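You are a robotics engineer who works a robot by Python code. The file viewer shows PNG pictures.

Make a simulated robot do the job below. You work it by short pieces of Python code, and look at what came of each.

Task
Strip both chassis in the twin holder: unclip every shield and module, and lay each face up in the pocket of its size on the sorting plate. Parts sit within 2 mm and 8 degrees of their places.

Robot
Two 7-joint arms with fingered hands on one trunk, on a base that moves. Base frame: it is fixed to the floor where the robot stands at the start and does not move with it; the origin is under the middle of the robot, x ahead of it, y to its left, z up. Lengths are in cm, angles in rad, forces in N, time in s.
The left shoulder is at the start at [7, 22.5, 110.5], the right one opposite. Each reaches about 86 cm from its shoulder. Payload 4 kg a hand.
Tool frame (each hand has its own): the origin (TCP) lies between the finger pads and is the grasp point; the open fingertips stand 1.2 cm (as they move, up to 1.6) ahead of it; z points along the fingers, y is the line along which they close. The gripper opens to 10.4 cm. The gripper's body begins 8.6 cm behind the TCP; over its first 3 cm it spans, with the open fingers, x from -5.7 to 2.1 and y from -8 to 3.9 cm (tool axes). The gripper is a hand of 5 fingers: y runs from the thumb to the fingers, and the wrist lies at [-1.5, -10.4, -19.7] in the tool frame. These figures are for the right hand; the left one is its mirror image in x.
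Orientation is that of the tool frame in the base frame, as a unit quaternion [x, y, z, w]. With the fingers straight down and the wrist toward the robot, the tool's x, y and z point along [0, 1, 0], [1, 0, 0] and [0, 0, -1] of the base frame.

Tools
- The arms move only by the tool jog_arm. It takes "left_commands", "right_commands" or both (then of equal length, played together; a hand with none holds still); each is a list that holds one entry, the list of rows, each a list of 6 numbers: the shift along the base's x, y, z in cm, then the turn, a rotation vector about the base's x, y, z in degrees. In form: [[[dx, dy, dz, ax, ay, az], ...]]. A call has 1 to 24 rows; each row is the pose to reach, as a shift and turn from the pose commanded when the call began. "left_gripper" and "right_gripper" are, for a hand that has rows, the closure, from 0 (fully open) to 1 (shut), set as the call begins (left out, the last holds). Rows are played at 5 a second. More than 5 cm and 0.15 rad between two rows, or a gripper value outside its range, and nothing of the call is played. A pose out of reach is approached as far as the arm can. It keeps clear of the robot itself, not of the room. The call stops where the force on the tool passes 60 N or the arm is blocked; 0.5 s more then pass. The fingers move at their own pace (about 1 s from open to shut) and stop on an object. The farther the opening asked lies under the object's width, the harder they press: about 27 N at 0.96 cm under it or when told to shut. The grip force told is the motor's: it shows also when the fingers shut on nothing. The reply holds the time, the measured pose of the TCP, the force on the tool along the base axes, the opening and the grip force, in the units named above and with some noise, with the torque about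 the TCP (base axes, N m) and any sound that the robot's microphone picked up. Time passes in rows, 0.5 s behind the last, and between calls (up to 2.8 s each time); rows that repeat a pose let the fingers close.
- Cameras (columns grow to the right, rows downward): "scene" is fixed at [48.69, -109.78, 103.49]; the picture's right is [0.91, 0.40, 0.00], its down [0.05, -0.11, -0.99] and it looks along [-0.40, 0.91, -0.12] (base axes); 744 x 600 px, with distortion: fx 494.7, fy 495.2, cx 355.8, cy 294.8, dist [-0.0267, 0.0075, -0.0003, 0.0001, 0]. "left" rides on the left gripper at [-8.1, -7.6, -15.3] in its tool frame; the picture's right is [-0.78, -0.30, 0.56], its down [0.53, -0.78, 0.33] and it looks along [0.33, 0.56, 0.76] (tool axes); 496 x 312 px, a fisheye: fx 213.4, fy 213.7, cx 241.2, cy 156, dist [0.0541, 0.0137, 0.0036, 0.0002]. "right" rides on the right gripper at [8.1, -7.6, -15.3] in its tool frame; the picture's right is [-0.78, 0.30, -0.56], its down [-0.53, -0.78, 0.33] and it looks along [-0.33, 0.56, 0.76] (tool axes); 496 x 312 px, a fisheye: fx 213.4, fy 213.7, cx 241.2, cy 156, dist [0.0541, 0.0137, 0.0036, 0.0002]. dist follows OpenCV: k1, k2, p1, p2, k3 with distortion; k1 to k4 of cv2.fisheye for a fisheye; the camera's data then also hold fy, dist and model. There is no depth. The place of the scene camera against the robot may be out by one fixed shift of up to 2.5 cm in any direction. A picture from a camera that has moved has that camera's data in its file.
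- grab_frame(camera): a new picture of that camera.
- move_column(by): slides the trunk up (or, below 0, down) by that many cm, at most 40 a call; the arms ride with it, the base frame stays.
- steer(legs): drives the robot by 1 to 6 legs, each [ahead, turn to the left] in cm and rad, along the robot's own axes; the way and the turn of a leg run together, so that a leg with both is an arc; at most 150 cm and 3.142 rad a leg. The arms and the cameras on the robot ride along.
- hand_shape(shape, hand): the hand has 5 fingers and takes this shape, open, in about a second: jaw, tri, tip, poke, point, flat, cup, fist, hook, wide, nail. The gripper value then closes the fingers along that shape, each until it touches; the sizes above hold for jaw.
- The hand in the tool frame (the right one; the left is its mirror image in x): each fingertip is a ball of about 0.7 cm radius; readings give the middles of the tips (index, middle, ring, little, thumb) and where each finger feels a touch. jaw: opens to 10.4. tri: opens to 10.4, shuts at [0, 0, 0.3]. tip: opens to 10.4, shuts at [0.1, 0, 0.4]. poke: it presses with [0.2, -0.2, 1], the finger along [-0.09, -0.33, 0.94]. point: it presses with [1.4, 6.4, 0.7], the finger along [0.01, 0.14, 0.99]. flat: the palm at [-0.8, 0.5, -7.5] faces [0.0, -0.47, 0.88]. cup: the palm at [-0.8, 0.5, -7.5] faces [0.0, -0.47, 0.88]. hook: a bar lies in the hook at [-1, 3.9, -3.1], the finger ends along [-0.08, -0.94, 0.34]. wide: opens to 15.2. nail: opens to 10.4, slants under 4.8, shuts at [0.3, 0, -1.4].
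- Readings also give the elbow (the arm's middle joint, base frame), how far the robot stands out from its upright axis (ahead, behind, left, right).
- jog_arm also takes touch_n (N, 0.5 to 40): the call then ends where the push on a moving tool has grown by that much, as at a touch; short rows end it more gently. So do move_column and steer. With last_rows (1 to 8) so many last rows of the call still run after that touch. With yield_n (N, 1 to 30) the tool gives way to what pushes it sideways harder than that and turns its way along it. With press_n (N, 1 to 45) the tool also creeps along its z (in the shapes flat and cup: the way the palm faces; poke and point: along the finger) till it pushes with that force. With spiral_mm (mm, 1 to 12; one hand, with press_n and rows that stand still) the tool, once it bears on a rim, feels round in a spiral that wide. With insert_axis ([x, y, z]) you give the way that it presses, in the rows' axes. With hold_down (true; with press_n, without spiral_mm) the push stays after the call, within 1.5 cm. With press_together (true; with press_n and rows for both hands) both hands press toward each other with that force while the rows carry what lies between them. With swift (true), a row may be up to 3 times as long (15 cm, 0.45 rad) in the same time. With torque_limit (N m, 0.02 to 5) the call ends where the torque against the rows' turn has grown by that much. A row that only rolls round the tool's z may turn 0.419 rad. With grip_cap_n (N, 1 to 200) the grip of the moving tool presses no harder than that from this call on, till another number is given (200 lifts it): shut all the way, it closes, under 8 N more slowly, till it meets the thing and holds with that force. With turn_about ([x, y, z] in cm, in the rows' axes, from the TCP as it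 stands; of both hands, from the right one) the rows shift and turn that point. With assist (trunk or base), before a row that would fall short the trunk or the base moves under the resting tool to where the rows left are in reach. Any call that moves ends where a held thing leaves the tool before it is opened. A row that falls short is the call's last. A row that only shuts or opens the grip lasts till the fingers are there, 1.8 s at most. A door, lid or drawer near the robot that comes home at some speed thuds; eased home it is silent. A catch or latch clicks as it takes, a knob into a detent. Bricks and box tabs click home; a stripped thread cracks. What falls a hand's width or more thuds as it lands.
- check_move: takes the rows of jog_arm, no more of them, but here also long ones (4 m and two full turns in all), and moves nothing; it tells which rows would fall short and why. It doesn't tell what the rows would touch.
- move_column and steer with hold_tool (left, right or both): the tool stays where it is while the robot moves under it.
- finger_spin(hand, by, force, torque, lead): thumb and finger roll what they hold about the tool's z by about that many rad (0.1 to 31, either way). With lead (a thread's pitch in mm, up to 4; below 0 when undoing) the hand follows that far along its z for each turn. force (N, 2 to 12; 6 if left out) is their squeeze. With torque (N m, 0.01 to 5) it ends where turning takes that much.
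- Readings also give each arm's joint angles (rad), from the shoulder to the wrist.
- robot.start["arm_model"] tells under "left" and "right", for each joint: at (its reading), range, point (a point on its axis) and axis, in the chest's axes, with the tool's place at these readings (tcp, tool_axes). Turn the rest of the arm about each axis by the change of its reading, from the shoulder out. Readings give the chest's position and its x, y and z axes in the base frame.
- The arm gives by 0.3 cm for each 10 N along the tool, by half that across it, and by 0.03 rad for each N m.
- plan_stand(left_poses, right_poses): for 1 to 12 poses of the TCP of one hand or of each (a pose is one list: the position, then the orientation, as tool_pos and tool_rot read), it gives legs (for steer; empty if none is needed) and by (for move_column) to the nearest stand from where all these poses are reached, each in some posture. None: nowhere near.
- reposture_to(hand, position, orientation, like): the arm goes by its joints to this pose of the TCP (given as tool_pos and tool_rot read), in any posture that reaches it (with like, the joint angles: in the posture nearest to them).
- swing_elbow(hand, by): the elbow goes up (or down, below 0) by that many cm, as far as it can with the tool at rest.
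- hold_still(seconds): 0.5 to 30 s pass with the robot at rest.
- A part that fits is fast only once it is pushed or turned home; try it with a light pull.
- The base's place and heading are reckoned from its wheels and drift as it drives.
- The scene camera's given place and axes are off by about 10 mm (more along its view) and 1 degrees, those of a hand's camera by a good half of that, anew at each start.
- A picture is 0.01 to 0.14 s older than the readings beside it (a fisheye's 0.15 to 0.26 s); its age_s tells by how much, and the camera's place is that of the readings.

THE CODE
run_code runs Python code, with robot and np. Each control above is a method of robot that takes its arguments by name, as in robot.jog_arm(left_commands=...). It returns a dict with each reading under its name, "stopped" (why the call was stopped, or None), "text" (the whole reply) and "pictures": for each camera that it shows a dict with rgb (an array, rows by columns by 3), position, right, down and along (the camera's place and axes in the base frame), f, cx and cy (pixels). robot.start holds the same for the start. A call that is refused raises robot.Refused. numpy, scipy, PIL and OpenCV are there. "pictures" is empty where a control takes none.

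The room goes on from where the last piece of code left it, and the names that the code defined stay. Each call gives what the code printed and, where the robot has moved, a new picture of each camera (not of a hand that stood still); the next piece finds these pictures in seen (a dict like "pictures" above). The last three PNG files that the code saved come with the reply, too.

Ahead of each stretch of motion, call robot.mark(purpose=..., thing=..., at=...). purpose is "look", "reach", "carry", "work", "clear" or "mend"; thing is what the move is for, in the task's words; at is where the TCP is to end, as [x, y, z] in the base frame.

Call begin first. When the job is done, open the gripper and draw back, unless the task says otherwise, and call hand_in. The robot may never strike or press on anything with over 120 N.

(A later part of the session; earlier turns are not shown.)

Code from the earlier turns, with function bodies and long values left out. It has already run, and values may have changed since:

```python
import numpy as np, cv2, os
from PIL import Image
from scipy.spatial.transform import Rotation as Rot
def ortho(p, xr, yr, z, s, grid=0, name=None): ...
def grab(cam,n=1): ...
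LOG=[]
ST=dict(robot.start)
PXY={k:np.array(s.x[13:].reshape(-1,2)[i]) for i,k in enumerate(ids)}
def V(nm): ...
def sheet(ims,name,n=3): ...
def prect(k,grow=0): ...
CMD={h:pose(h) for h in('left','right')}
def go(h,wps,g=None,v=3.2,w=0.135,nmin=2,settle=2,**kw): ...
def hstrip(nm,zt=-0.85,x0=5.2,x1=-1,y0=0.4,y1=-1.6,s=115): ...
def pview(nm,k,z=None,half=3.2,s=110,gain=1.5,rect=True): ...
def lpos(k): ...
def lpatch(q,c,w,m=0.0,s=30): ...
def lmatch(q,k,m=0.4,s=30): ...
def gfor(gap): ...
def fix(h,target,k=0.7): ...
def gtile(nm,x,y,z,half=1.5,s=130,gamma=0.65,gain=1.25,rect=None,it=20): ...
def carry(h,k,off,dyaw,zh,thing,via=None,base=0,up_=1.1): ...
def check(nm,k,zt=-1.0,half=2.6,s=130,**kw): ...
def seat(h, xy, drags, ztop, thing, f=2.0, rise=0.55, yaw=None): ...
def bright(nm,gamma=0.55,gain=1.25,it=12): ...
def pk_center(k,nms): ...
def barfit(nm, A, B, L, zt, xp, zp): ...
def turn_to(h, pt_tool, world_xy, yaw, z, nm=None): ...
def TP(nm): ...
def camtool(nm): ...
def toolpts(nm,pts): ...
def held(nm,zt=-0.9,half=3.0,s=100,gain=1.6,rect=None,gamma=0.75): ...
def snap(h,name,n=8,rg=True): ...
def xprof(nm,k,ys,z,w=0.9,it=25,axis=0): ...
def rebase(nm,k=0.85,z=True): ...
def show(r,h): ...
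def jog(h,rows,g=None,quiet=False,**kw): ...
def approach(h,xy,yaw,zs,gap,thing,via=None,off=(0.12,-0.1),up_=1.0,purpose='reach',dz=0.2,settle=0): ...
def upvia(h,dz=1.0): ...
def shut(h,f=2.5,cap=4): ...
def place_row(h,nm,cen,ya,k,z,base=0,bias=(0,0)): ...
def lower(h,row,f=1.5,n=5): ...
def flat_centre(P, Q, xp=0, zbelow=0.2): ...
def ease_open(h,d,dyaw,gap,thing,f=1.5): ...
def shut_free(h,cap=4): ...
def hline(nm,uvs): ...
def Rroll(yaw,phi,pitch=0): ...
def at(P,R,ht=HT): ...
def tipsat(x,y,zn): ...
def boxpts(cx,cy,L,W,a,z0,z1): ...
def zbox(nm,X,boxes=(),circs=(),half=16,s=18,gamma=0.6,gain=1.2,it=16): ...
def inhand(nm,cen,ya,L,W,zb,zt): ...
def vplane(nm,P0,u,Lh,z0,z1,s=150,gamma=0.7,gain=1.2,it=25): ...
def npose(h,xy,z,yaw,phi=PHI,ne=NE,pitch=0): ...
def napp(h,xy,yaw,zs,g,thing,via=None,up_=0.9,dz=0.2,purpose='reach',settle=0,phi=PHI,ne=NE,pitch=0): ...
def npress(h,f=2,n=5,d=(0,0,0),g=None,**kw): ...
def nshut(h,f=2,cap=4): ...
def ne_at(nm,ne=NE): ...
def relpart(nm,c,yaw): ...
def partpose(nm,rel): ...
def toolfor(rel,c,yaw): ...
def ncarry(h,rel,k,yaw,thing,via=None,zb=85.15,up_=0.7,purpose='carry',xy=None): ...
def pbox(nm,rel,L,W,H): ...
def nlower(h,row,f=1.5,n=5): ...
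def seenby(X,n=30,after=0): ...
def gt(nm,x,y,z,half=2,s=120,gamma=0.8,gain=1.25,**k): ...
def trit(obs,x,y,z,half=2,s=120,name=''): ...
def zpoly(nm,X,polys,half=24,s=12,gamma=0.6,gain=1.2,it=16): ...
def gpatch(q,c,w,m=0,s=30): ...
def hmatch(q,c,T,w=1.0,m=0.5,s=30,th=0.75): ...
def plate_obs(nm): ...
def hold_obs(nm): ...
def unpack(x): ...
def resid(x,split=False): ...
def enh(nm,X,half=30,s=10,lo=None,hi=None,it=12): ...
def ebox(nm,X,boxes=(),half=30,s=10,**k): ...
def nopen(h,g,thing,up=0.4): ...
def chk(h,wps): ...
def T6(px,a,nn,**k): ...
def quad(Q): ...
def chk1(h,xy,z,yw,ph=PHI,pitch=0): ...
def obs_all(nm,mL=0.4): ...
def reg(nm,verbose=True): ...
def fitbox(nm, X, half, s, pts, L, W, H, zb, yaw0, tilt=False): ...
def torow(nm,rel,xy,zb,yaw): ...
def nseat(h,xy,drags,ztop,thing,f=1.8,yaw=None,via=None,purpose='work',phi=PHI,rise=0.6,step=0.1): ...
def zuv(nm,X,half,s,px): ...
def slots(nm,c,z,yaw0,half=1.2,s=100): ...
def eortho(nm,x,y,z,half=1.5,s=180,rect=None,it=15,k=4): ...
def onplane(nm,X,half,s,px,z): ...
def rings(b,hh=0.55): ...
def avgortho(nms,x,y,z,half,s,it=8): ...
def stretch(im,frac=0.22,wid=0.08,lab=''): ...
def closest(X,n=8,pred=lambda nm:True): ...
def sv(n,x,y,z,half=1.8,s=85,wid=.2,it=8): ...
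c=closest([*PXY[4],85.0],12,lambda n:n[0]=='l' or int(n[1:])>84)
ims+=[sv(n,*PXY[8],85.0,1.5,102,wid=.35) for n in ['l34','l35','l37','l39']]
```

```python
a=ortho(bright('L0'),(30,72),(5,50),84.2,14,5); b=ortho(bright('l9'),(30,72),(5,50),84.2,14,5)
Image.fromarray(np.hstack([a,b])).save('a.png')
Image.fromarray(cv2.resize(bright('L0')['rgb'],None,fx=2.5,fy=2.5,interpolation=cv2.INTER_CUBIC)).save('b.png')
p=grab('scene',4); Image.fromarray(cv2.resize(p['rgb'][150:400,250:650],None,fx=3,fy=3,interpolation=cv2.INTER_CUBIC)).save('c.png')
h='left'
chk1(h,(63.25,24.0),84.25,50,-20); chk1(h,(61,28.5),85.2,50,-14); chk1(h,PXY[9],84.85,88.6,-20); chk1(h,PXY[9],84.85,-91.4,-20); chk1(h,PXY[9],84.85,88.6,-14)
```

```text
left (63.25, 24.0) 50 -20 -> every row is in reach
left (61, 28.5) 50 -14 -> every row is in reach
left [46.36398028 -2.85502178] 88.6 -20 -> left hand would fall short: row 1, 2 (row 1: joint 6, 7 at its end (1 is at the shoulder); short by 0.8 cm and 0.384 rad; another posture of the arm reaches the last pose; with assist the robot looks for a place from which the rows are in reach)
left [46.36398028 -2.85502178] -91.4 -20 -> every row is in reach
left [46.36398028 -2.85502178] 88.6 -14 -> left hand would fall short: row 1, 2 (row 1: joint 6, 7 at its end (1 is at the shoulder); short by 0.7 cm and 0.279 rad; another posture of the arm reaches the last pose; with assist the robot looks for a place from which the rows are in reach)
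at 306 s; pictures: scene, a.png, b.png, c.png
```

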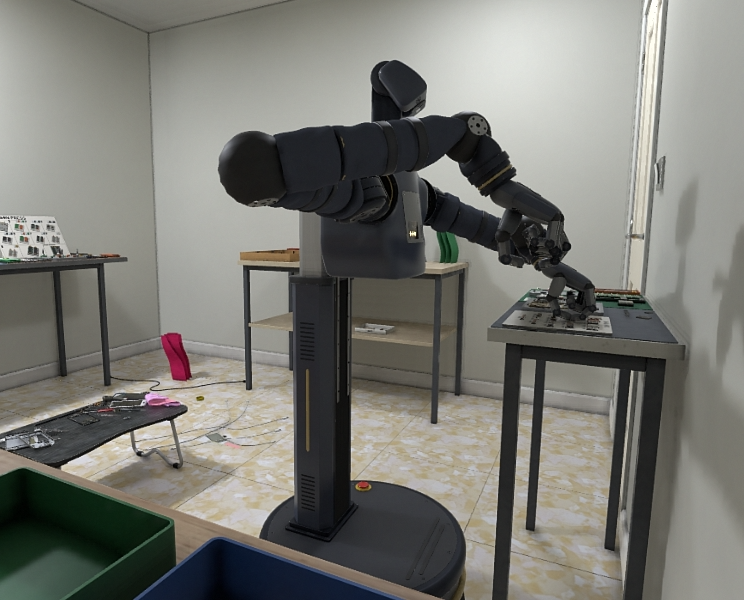

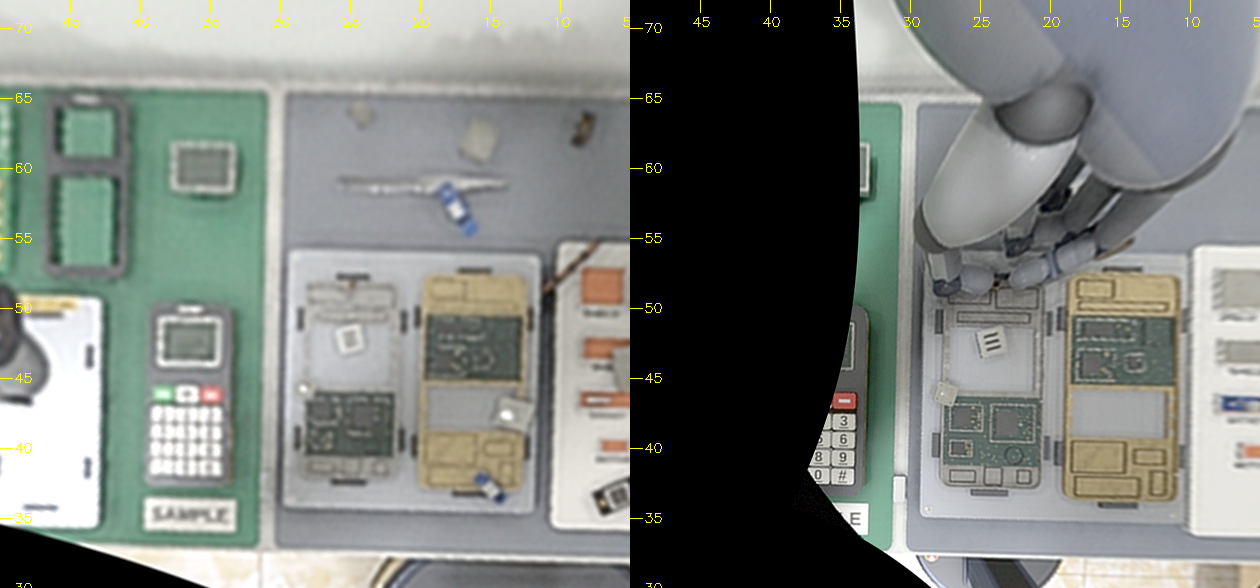

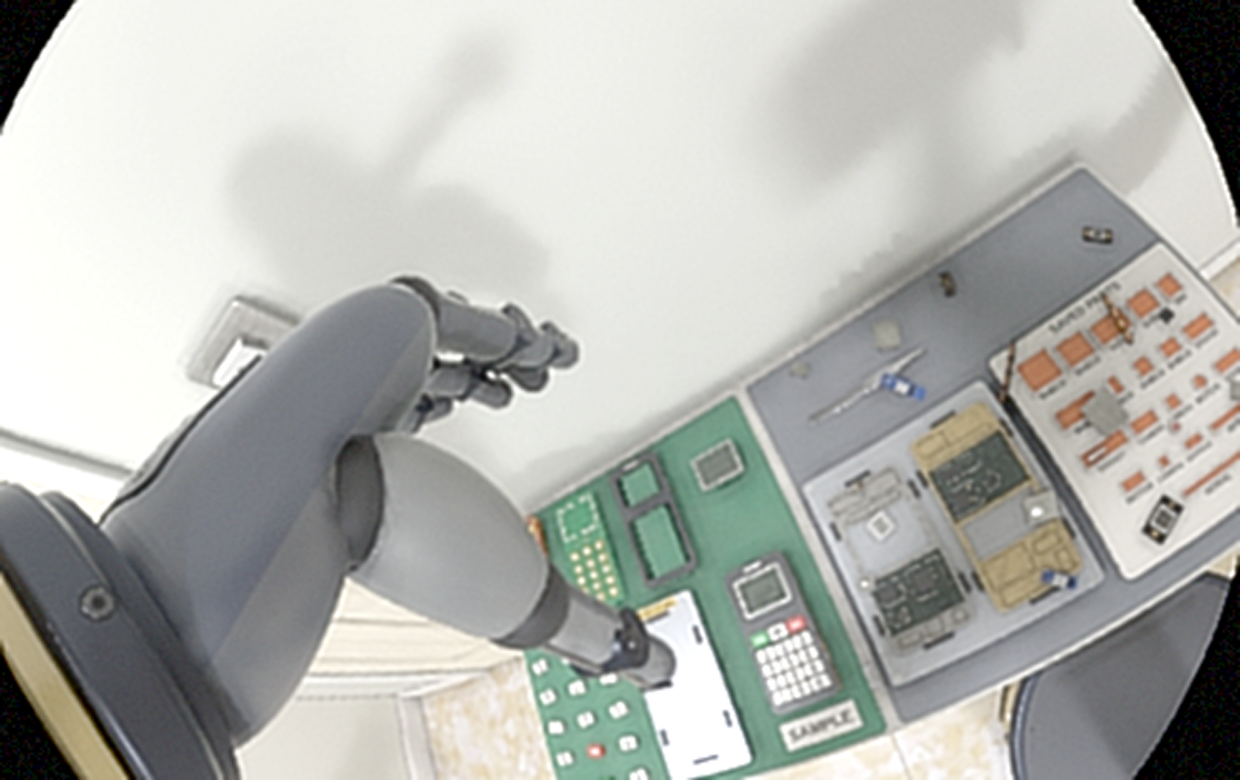

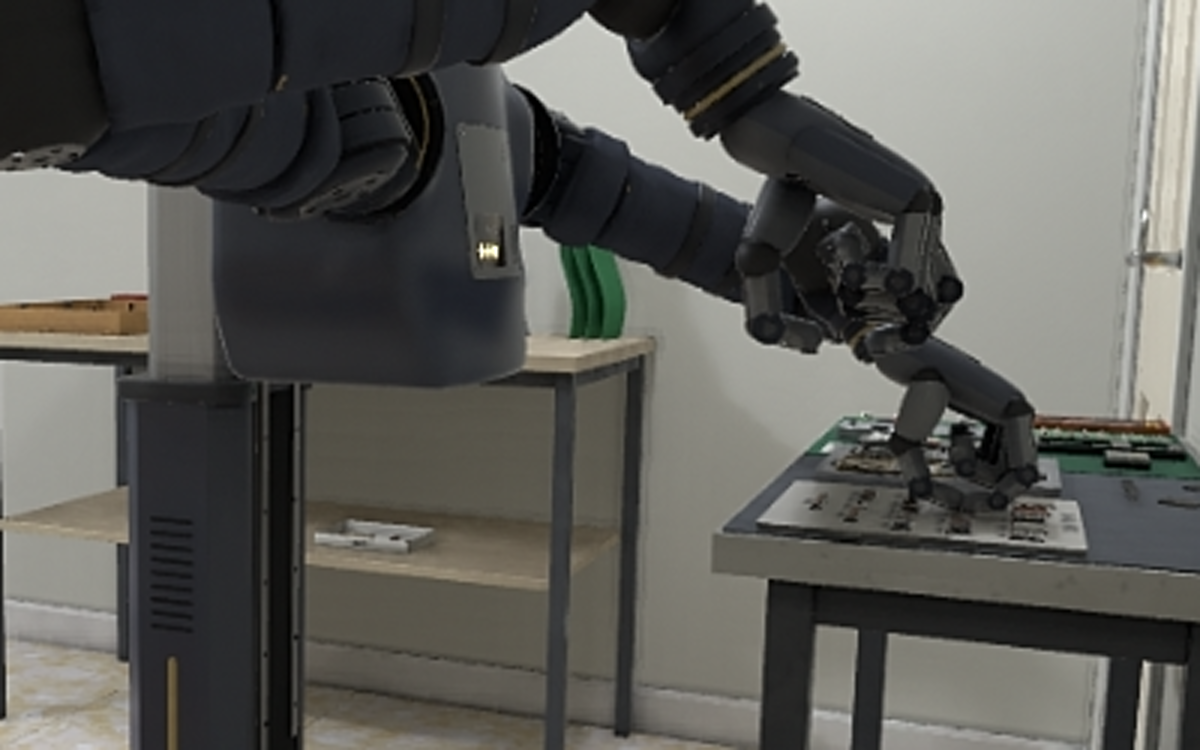

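```python
h='left'
jog(h,[[0,0,0.3,0,0,0],[0,0,0.9,0,0,0]],quiet=True)
tp,tR=npose(h,(60.6,29.0),85.05,65,-2)
robot.mark(purpose='look',thing='small shield by the wall (which face is up)',at=[float(x) for x in tp])
p0,R0=CMD[h]
r=go(h,[(p0+[0.6,1.0,1.8],R0,1.6),(np.array([54.5,14.5,87.8]),Rroll(38,9)),(tp+[-1.0,-2.2,2.0],Rroll(62,3)),(tp,tR,1.2)],g=gfor(1.9))
print(r['stands out'],r['left_joint angles'])
snap(h,'l41',16)
sheet([sv('l41',63.25,24,84.42,1.5,135,wid=.25),gt('l41',63.25,24,84.42,1.5,135),sv('l41',61.5,15.7,84.42,2.25,90,wid=.25)],'a.png',3)
```

```text
t 310.2  pos [60.31 29.42 84.32] F [-0.13, 0.26, -0.08] w 1.59 gf 0.1 tips [-0.27, 1.48, -1.32] [-0.19, -1.63, -1.51]
[63.8, 27.0, 50.1, 62.3] [1.218, 0.707, -1.255, 1.604, 0.677, -1.857, 1.876]
reg: too few
l41 true [60.51 29.29 84.33] yaw 65.3 zax [ 0.037 -0.014] true-cmd [-0.03  0.26  0.07] NO REG
code205:9: RuntimeWarning: divide by zero encountered in divide
  o=(np.clip((im/m-1)/wid*0.5+0.5,0,1)*255).astype(np.uint8); o=np.dstack([o]*3).copy(); cv2.putText(o,lab,(5,15),0,.5,(0,255,255),1); return o
code205:9: RuntimeWarning: invalid value encountered in divide
  o=(np.clip((im/m-1)/wid*0.5+0.5,0,1)*255).astype(np.uint8); o=np.dstack([o]*3).copy(); cv2.putText(o,lab,(5,15),0,.5,(0,255,255),1); return o
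code205:9: RuntimeWarning: invalid value encountered in cast
  o=(np.clip((im/m-1)/wid*0.5+0.5,0,1)*255).astype(np.uint8); o=np.dstack([o]*3).copy(); cv2.putText(o,lab,(5,15),0,.5,(0,255,255),1); return o
at 310 s; pictures: scene, left, a.png
```

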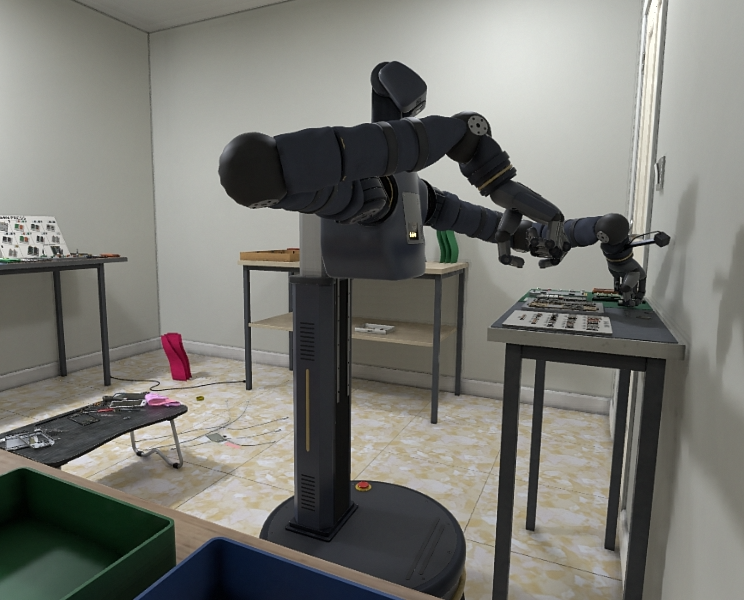

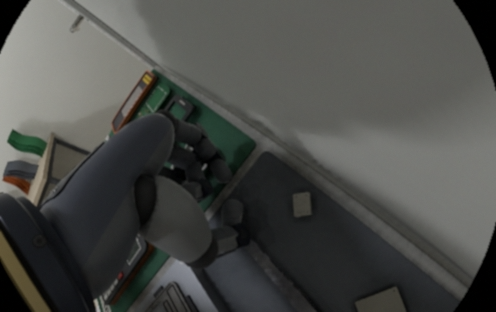

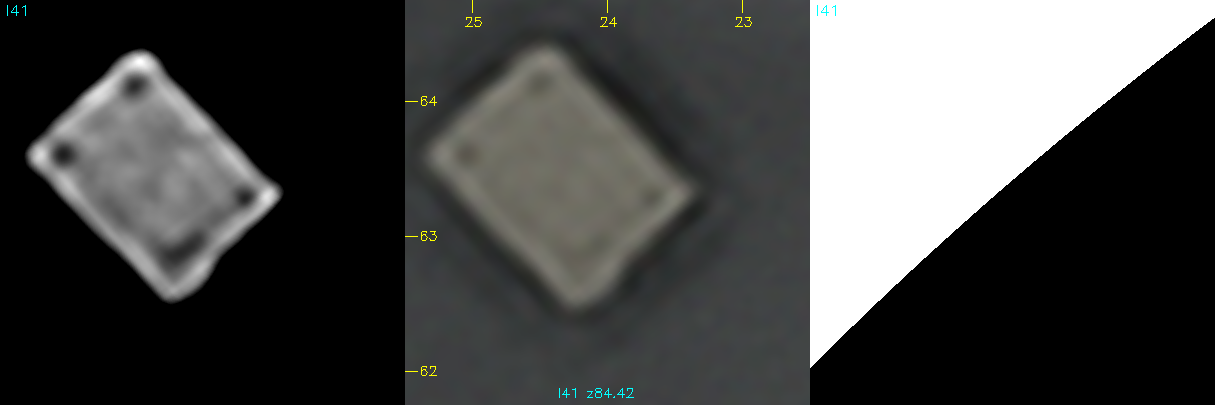

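```python
print(V('l41')['position'])
a=ortho(bright('l41'),(56,70),(14,36),84.2,55,1); Image.fromarray(a).save('a.png')
Image.fromarray(cv2.resize(bright('l41')['rgb'],None,fx=2.5,fy=2.5,interpolation=cv2.INTER_CUBIC)).save('b.png')
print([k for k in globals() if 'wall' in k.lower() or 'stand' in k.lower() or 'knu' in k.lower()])
for e in LOG[-3:]: print(str(e)[:200])
```

```text
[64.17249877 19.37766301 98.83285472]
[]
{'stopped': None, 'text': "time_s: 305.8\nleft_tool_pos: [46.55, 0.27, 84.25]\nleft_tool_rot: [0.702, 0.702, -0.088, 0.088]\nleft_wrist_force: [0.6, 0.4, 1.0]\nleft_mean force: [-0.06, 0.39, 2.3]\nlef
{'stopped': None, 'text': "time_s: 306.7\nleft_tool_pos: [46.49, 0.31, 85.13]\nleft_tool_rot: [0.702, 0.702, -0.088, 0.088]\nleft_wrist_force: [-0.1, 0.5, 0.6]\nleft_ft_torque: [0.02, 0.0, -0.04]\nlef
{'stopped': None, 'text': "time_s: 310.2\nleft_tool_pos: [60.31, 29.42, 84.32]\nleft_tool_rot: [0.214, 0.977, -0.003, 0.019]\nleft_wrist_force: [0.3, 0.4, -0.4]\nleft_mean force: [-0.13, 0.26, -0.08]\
at 310 s; pictures: a.png, b.png
```

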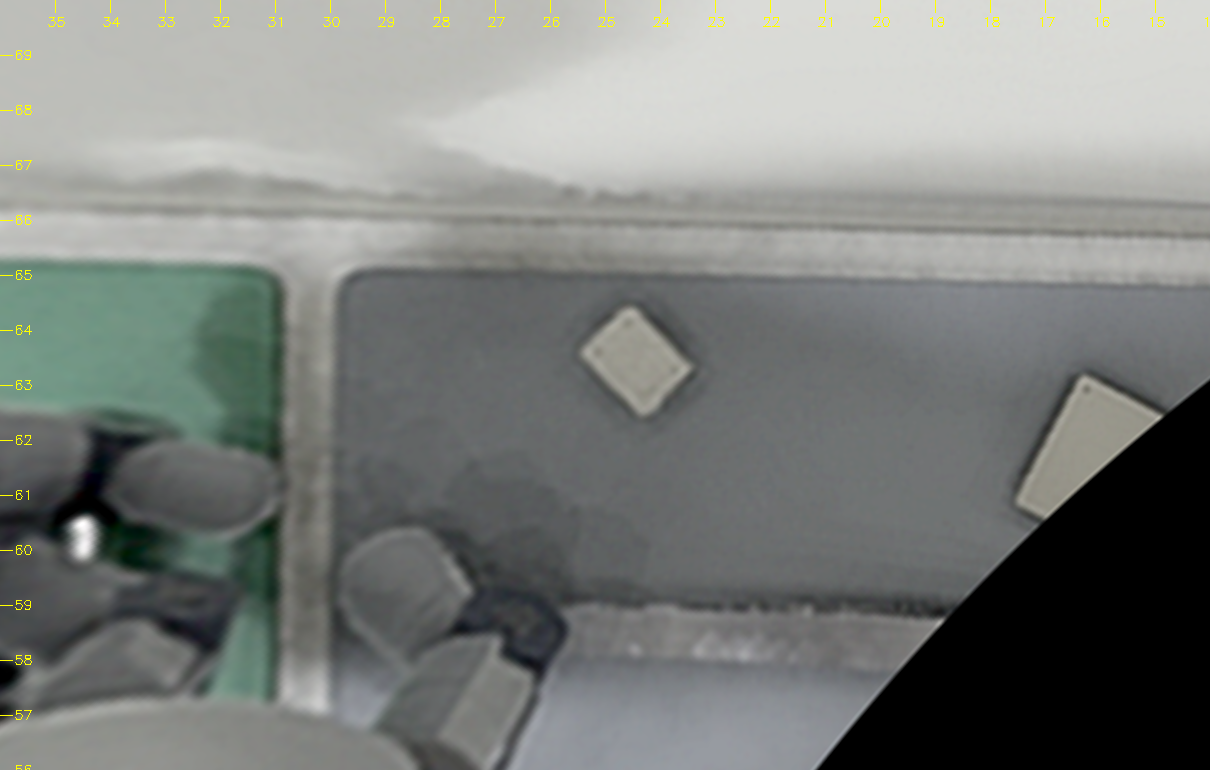

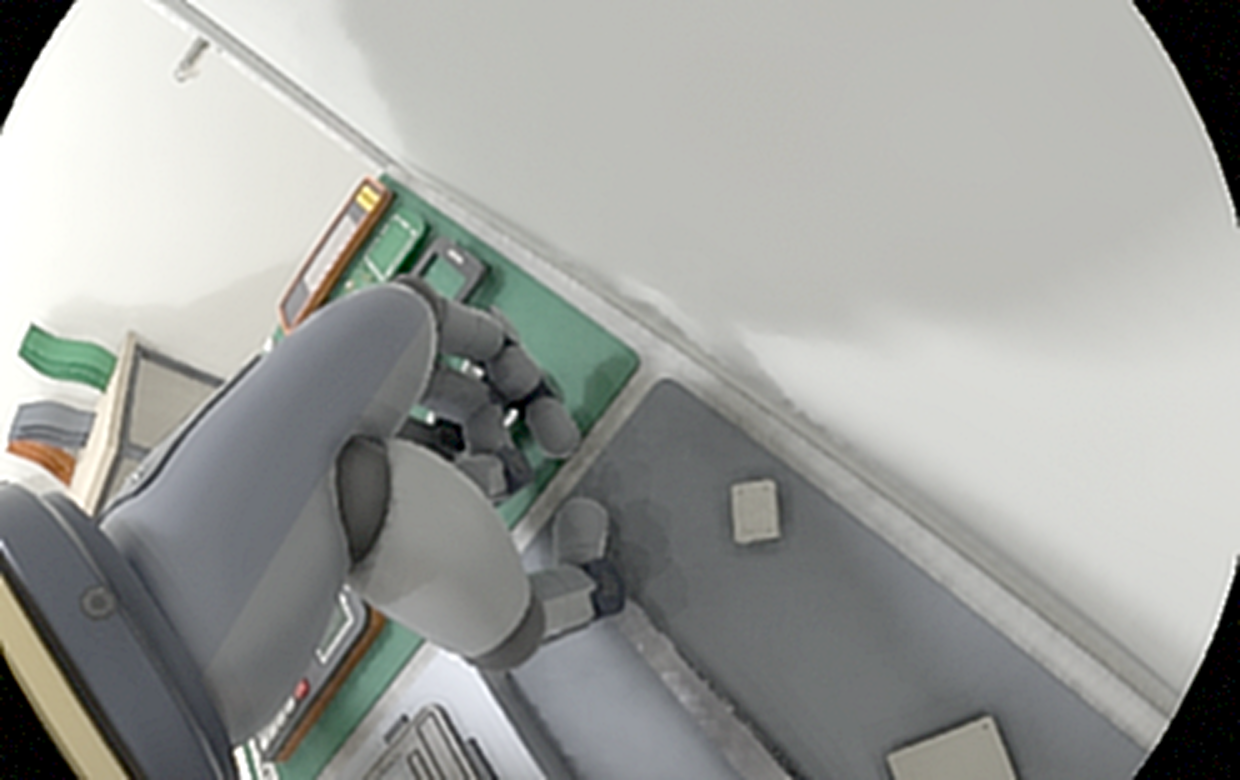

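```python
tp,tR=npose(h,(62.6,24.15),84.85,54,-21)
tg,_=npose(h,(63.4,24.1),84.25,54,-21)
robot.mark(purpose='reach',thing='small shield by the wall',at=[float(x) for x in tg])
p0,R0=CMD[h]
r=go(h,[((p0+tp)/2+[-0.2,0,0.6],Rroll(59.5,12)),(tp,tR,1.5)])
print(r['stands out'],r['robot x, y, heading'],r['left_joint angles'])
snap(h,'l42',12)
print(ne_at('l42'),V('l42')['position'])
sheet([gt('l42',63.25,24,84.42,2,100),gt('l42',61.5,15.7,84.42,2,100),sv('l42',61.5,15.7,84.42,2.,100,wid=.25)],'a.png',3)
```

```text
t 311.9  pos [62.73 24.32 84.17] F [0.16, -0.18, -0.14] w 1.59 gf 0.1 tips [-0.27, 1.48, -1.32] [-0.19, -1.63, -1.51]
[66.0, 27.0, 51.9, 62.3] [-0.08, 0.05, -0.001] [1.115, 0.78, -1.227, 1.773, 0.536, -1.532, 1.984]
reg: too few
l42 true [62.95 24.38 84.07] yaw 54.3 zax [ 0.297 -0.21 ] true-cmd [ 0.19  0.35 -0.01] NO REG
[62.79 24.5  84.84] [ 60.45099429  16.93657724 100.20311173]
at 312 s; pictures: scene, left, a.png
```

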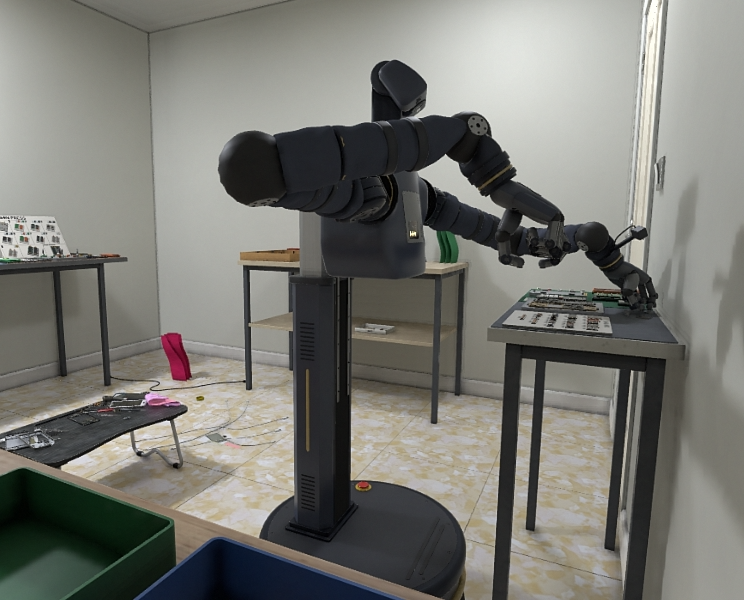

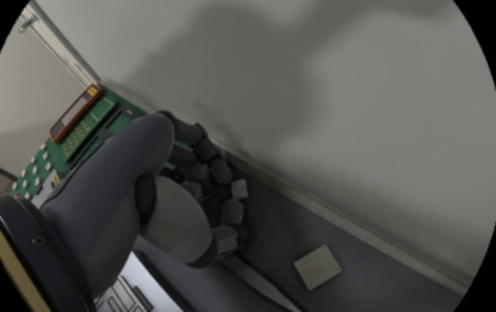

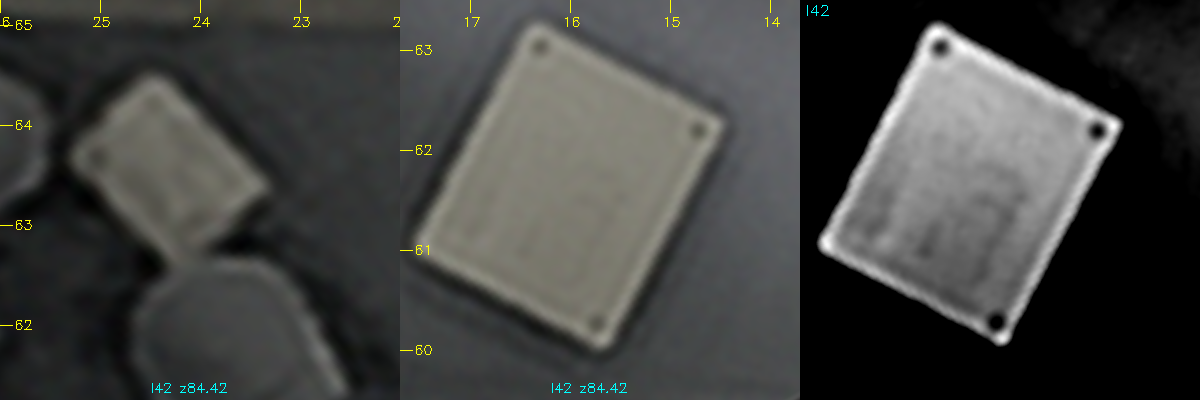

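```python
r=jog(h,[[0.4,-0.04,0,0,0,0],[0.68,-0.06,-0.12,0,0,0],[0.68,-0.06,-0.38,0,0,0]],touch_n=2.5)
print(r['stands out'])
if not r['stopped']:
    r=npress(h,2,5); print(r['stands out'])
snap(h,'l43',12); print(ne_at('l43'))
sheet([gt('l43',63.45,24.3,84.42,2,150),held('l43',-0.9,2.0,150,gain=2.2)],'a.png',2)
```

```text
t 312.9  pos [63.56 24.26 83.73] F [-0.5, 0.6, 0.5] w 1.59 gf 0.1 tips [-0.27, 1.48, -1.32] [-0.19, -1.63, -1.51]
[66.6, 27.0, 51.5, 62.3]
t 314.1  pos [63.57 24.26 83.54] F [-0.27, -0.16, 1.02] w 1.6 gf 0.0 tips [-0.27, 1.48, -1.32] [-0.19, -1.63, -1.51]
   touch [(4, [0.18, -1.78, -0.7])] world [[62.19, 23.05, 84.13]]
[66.6, 27.0, 51.5, 62.4]
reg: too few
l43 true [63.51 24.26 83.52] yaw 54.3 zax [ 0.295 -0.208] true-cmd [0.07 0.28 0.04] NO REG
[63.35 24.37 84.3 ]
at 314 s; pictures: scene, left, a.png
```

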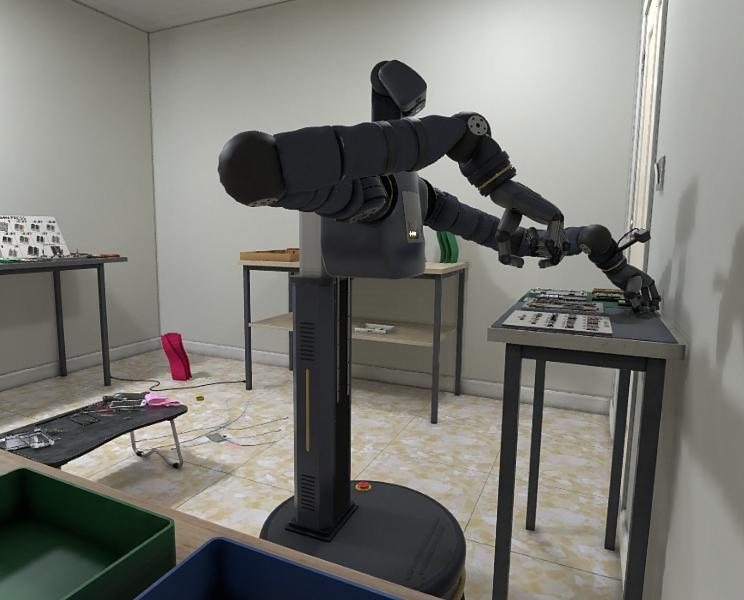

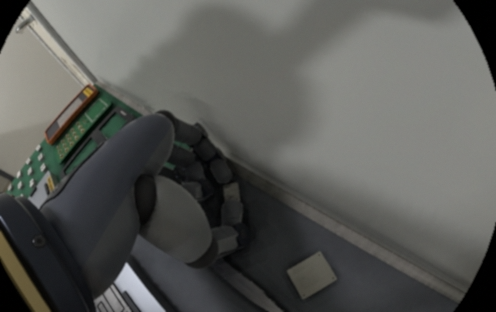

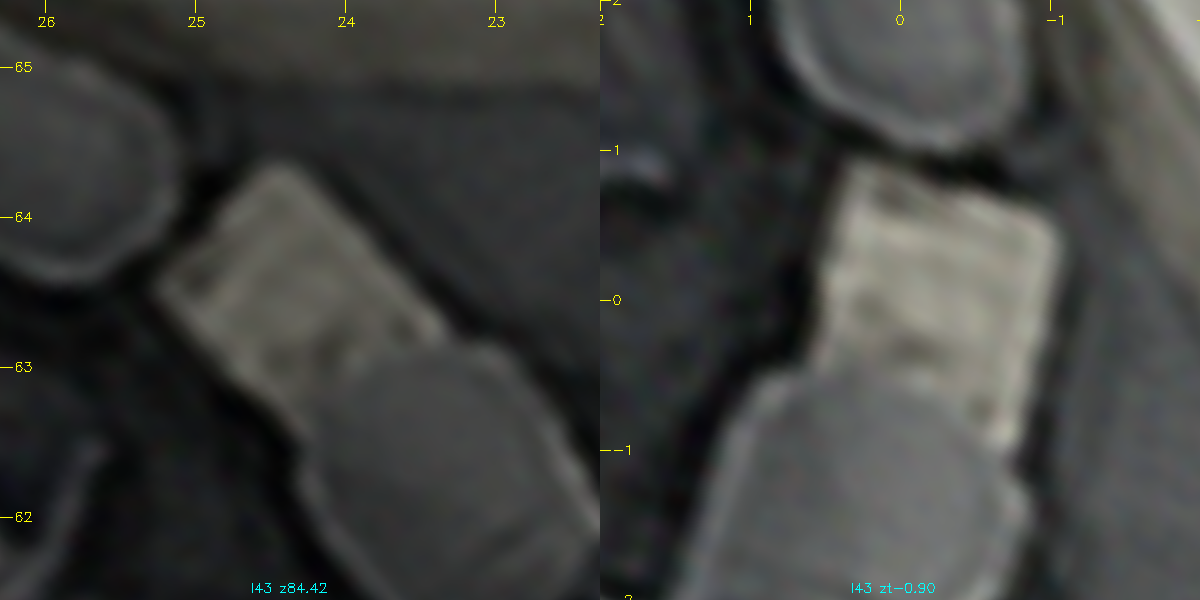

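```python
print(nshut(h,2,4)); print(ST['stands out'])
snap(h,'l44',12); print(ne_at('l44'))
sheet([gt('l44',63.45,24.3,84.42,2,150,gain=1.8),held('l44',-0.9,2.0,150,gain=2.4)],'a.png',2)
```

```text
t 315.5  pos [63.56 24.28 83.52] F [-0.21, 0.11, 1.8] w 1.05 gf 3.9 tips [-0.34, 1.19, -1.28] [-0.3, -1.36, -1.53]
   touch [(0, [0.11, 0.89, -0.83]), (4, [0.1, -1.07, -0.75])] world [[63.75, 25.24, 84.26], [62.64, 23.62, 84.18]]
True
[66.5, 27.0, 51.5, 62.3]
reg: too few
l44 true [63.5  24.28 83.5 ] yaw 54.4 zax [ 0.296 -0.207] true-cmd [0.07 0.3  0.04] NO REG
[63.34 24.39 84.27]
at 316 s; pictures: scene, left, a.png
```

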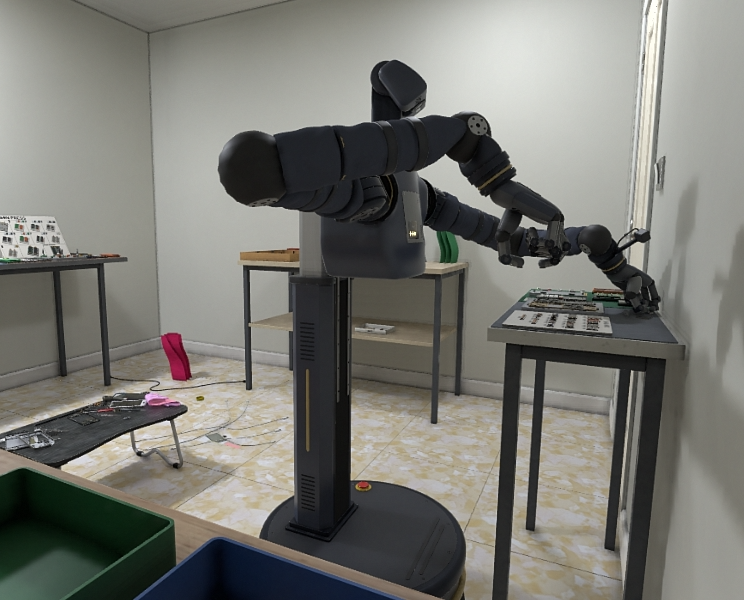

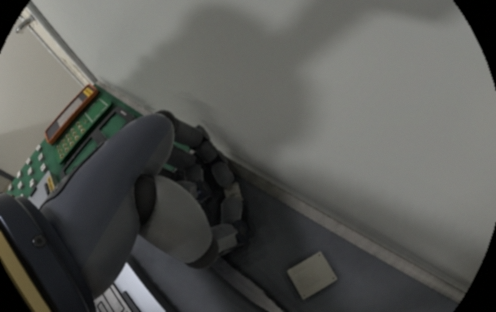

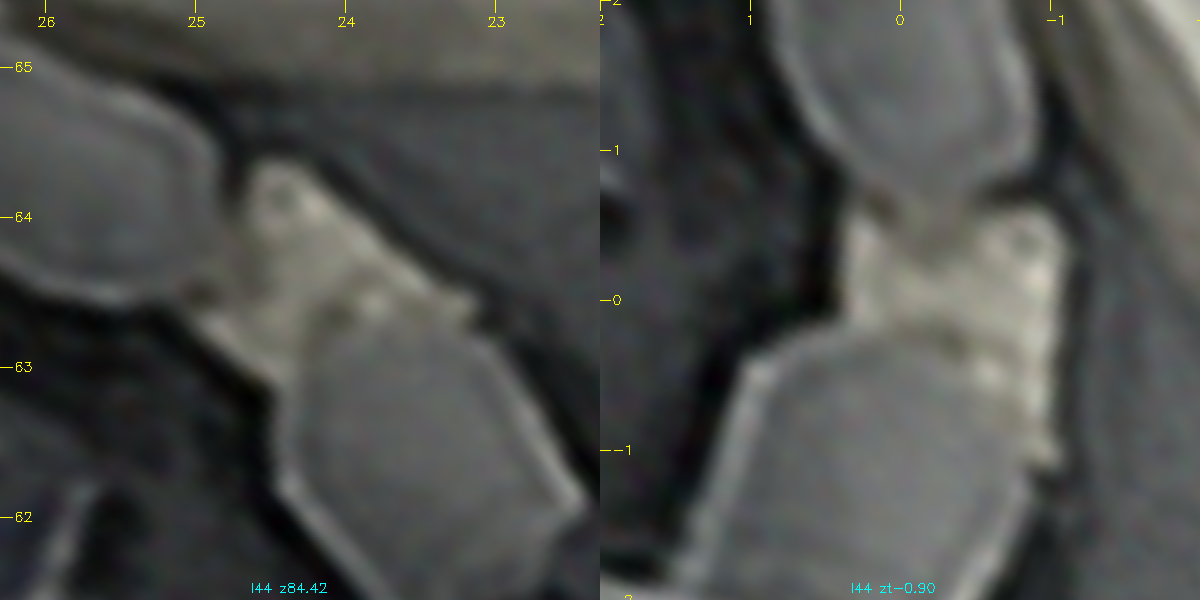

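```python
rel=relpart('l44',(63.43,24.16,84.2),54); print(rel[0].round(2))
tp,tR=toolfor(rel,np.r_[PXY[9],85.45],-91.4)
robot.mark(purpose='carry',thing='small shield to its pocket',at=[float(x) for x in tp-[0,0,0.66]])
p0,R0=CMD[h]
Rz=lambda a:Rot.from_euler('z',a,degrees=True).as_matrix()
r=go(h,[(p0+[-0.1,0,0.9],R0,0.8),(p0+[-2.2,-1.6,3.0],Rz(-3)@R0,2.2),(np.array([56.,15.,88.]),Rz(-42)@R0)],settle=0)
print(r['stands out'])
if r.get('left_touch') and not r['stopped']:
    r=go(h,[(np.array([48.,0.5,87.6]),Rz(12)@tR),(tp+[0,0,0.9],tR),(tp,tR,0.7)])
    snap(h,'l45',12); print(ne_at('l45'),partpose('l45',rel)[:2])
    sheet([ebox('l45',np.r_[PXY[9],85.3],[pbox('l45',rel,1.52,1.12,0.22),(*prect(9),84.79,84.92)],25,12),held('l45',-0.9,2.0,150,gain=2.0)],'a.png',2)
```

```text
[-0.26 -0.13 -0.65]
t 317.9  pos [55.9  15.24 88.01] F [0.3, 0.2, 0.4] w 0.98 gf 3.2 tips [-0.34, 1.19, -1.28] [-0.3, -1.36, -1.53]
   touch [(0, [0.16, 0.8, -0.72]), (4, [0.09, -0.97, -0.76])] world [[56.59, 15.81, 88.62], [54.87, 15.38, 88.68]]
[61.4, 27.0, 54.6, 62.3]
t 321.5  pos [46.48 -2.7  84.8 ] F [-0.22, 0.28, -0.27] w 0.98 gf 2.7 tips [-0.34, 1.19, -1.28] [-0.3, -1.36, -1.53]
   touch [(0, [0.14, 0.7, -0.71]), (4, [0.05, -0.96, -0.65])] world [[46.86, -3.4, 85.41], [46.77, -1.74, 85.38]]
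reg l45 plate 14 holder 0 med px 0.3
l45 true [46.37 -2.99 84.88] yaw -90.8 zax [-0.365  0.   ] true-cmd [ 0.   -0.    0.13] reg
[46.57 -2.99 85.66] (array([46.36782115, -2.85893144, 85.58300365]), np.float64(-91.11697783133118))
at 322 s; pictures: scene, left, a.png
```

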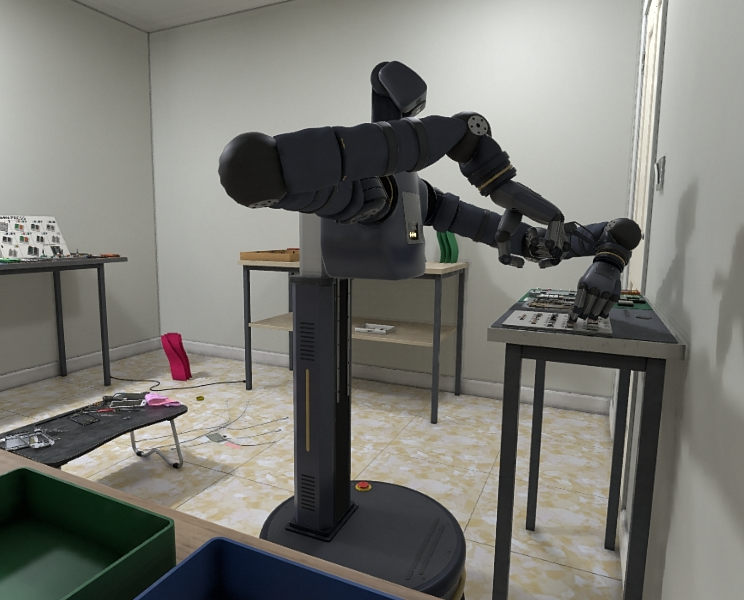

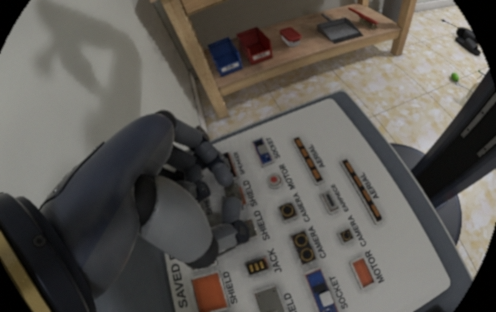

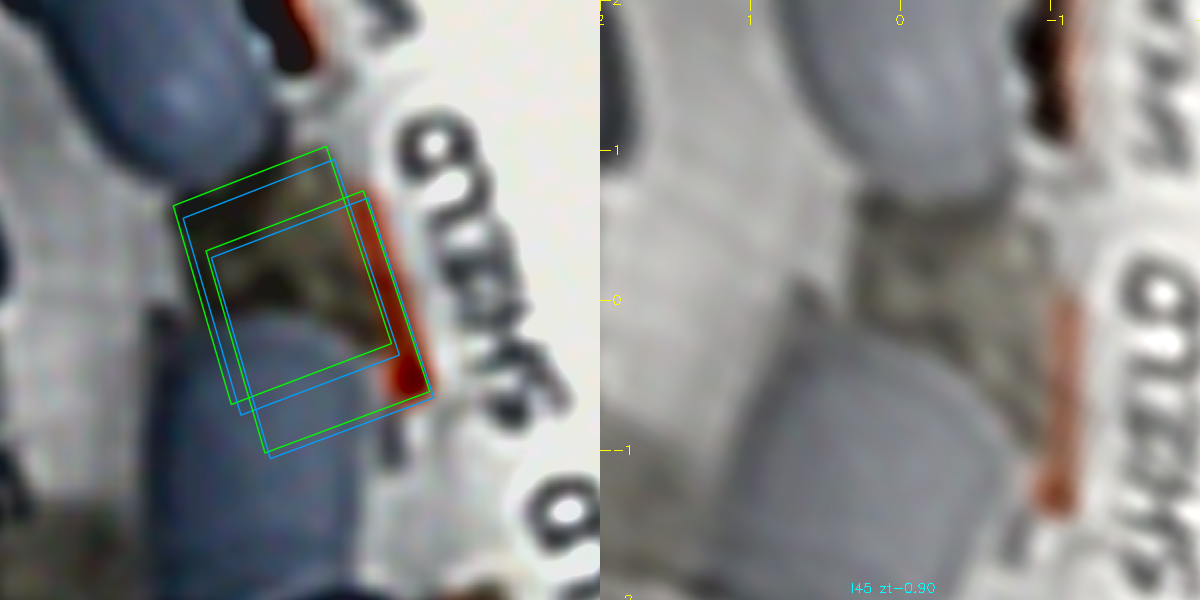

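```python
row=torow('l45',rel,PXY[9],85.05,-91.4)
jog(h,[row*[1,1,.6,1,1,1],row,row])
snap(h,'l46',12); print(ne_at('l46'),partpose('l46',rel)[:2])
sheet([ebox('l46',np.r_[PXY[9],85.0],[pbox('l46',rel,1.52,1.12,0.22)],20,15),eortho('l46',*PXY[9],84.85,1.5,200,rect=[prect(9)])],'a.png',2)
Image.fromarray(ortho(bright('l46',it=15),(35,53),(-9,10),85.0,60,1)).save('b.png')
```

```text
row [-0.    0.   -0.53 -0.01 -0.27 -0.28]
t 322.2  pos [46.41 -2.67 84.44] F [0.8, -0.1, 1.7] w 0.98 gf 3.2 tips [-0.34, 1.19, -1.28] [-0.3, -1.36, -1.53]
   touch [(0, [0.14, 0.88, -0.67]), (4, [0.07, -0.92, -0.67])] world [[46.76, -3.56, 85.01], [46.73, -1.76, 85.04]]
reg l46 plate 14 holder 0 med px 0.32
l46 true [46.37 -3.02 84.49] yaw -91.2 zax [-0.359  0.006] true-cmd [ 0.   -0.03  0.27] reg
[46.56 -3.02 85.26] (array([46.36200898, -2.8845871 , 85.18871498]), np.float64(-91.5917514284757))
at 322 s; pictures: scene, left, a.png, b.png
```

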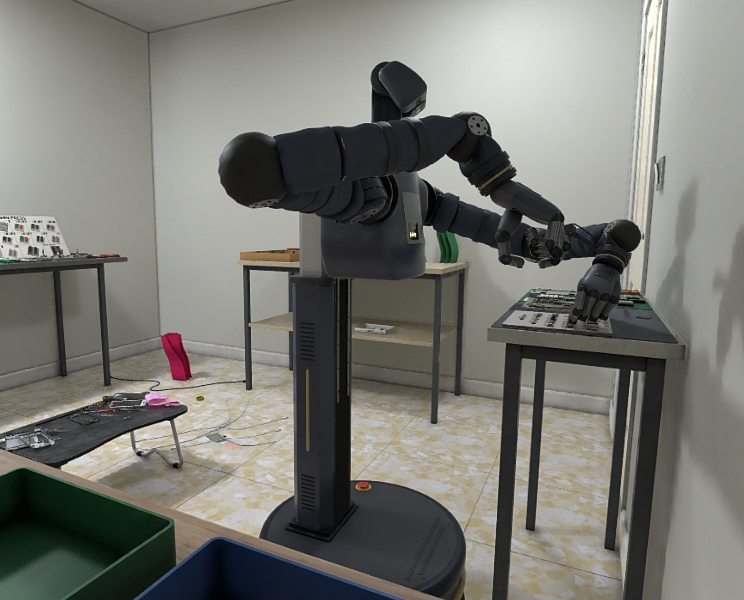

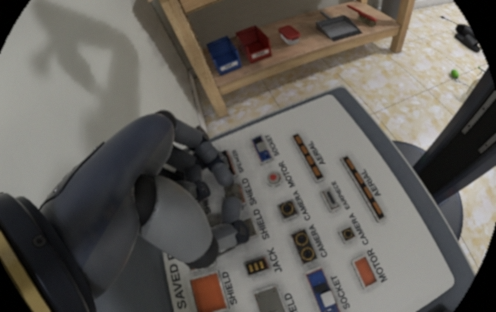

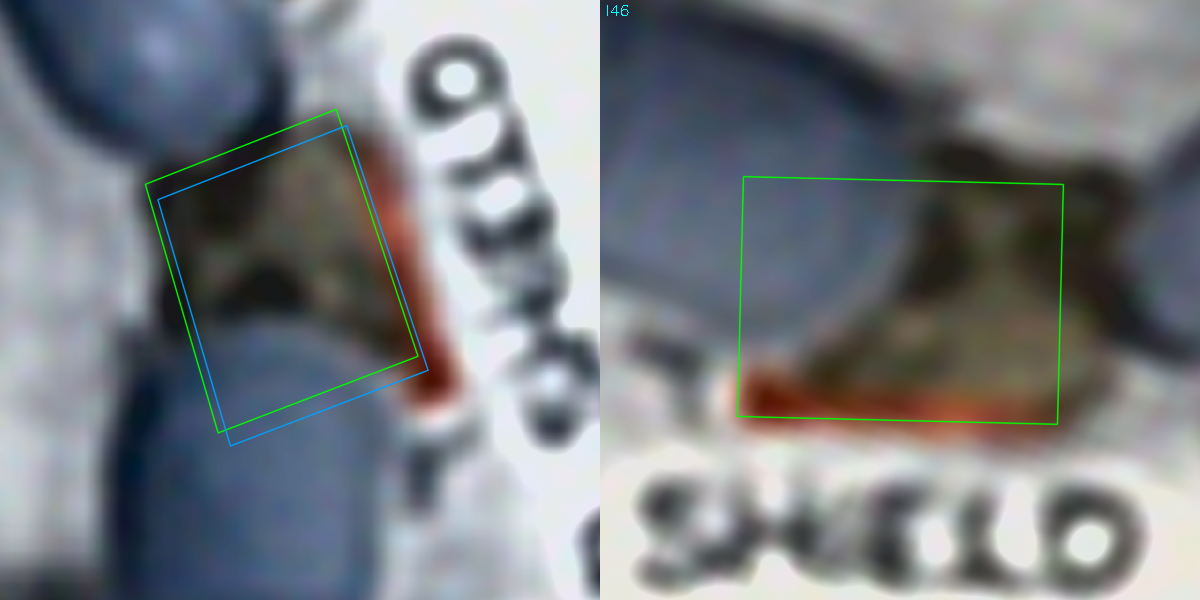

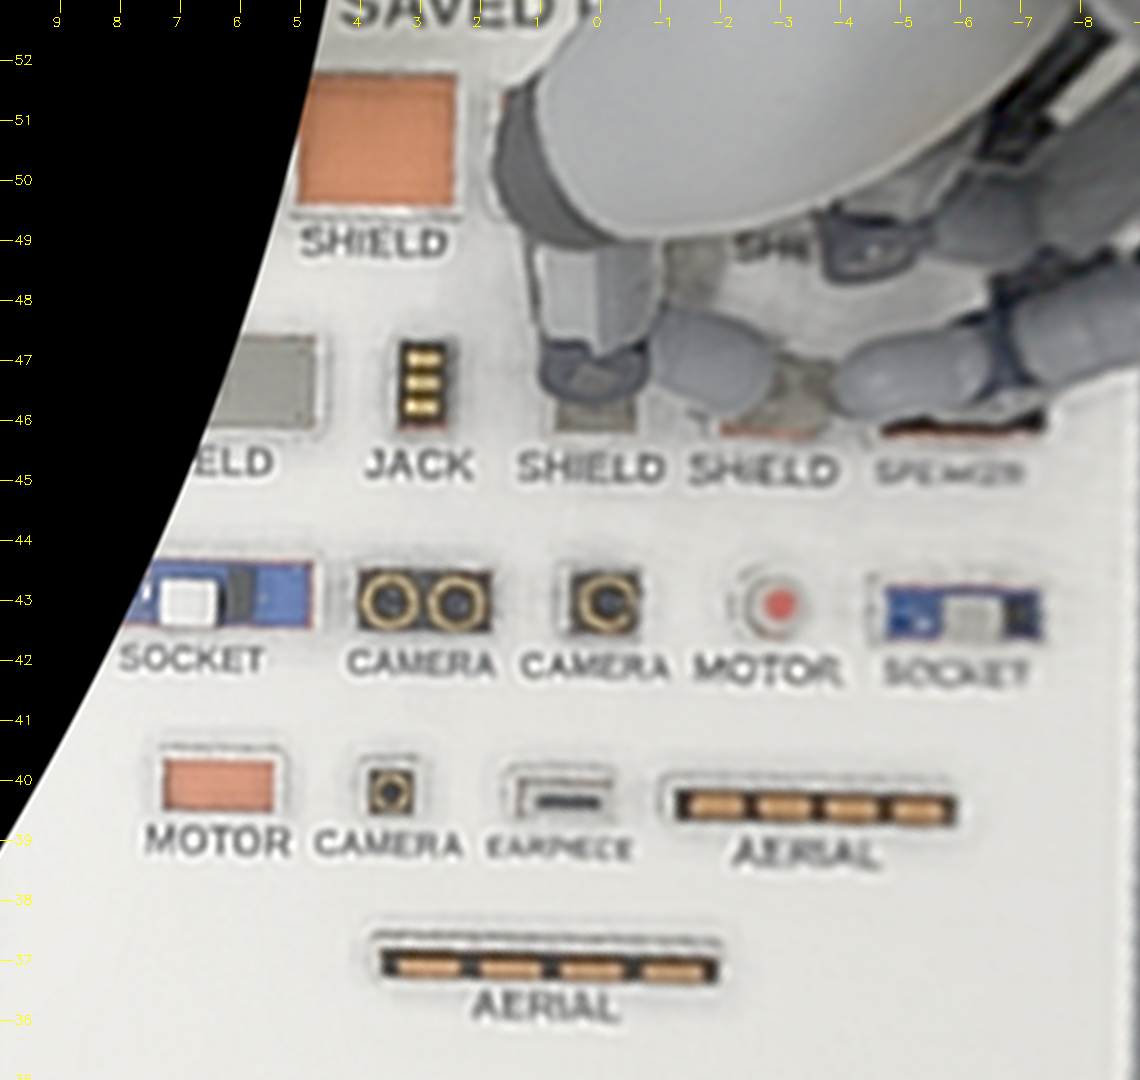

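```python
ims=[eortho(n,*PXY[10],85.2,1.9,105,rect=[prect(10)]) for n in ['l39','l40','l45','l46']]
ims+=[eortho(n,*PXY[9],z,1.9,105,rect=[prect(9)]) for n,z in [('l45',85.8),('l46',85.41),('l46',85.2)]]
sheet(ims,'a.png',3)
sheet([held(n,-0.87,1.5,135,gain=g) for n,g in [('l44',2.4),('l45',2.2),('l46',2.4)]],'b.png',3)
```

```text
at 322 s; pictures: a.png, b.png
```

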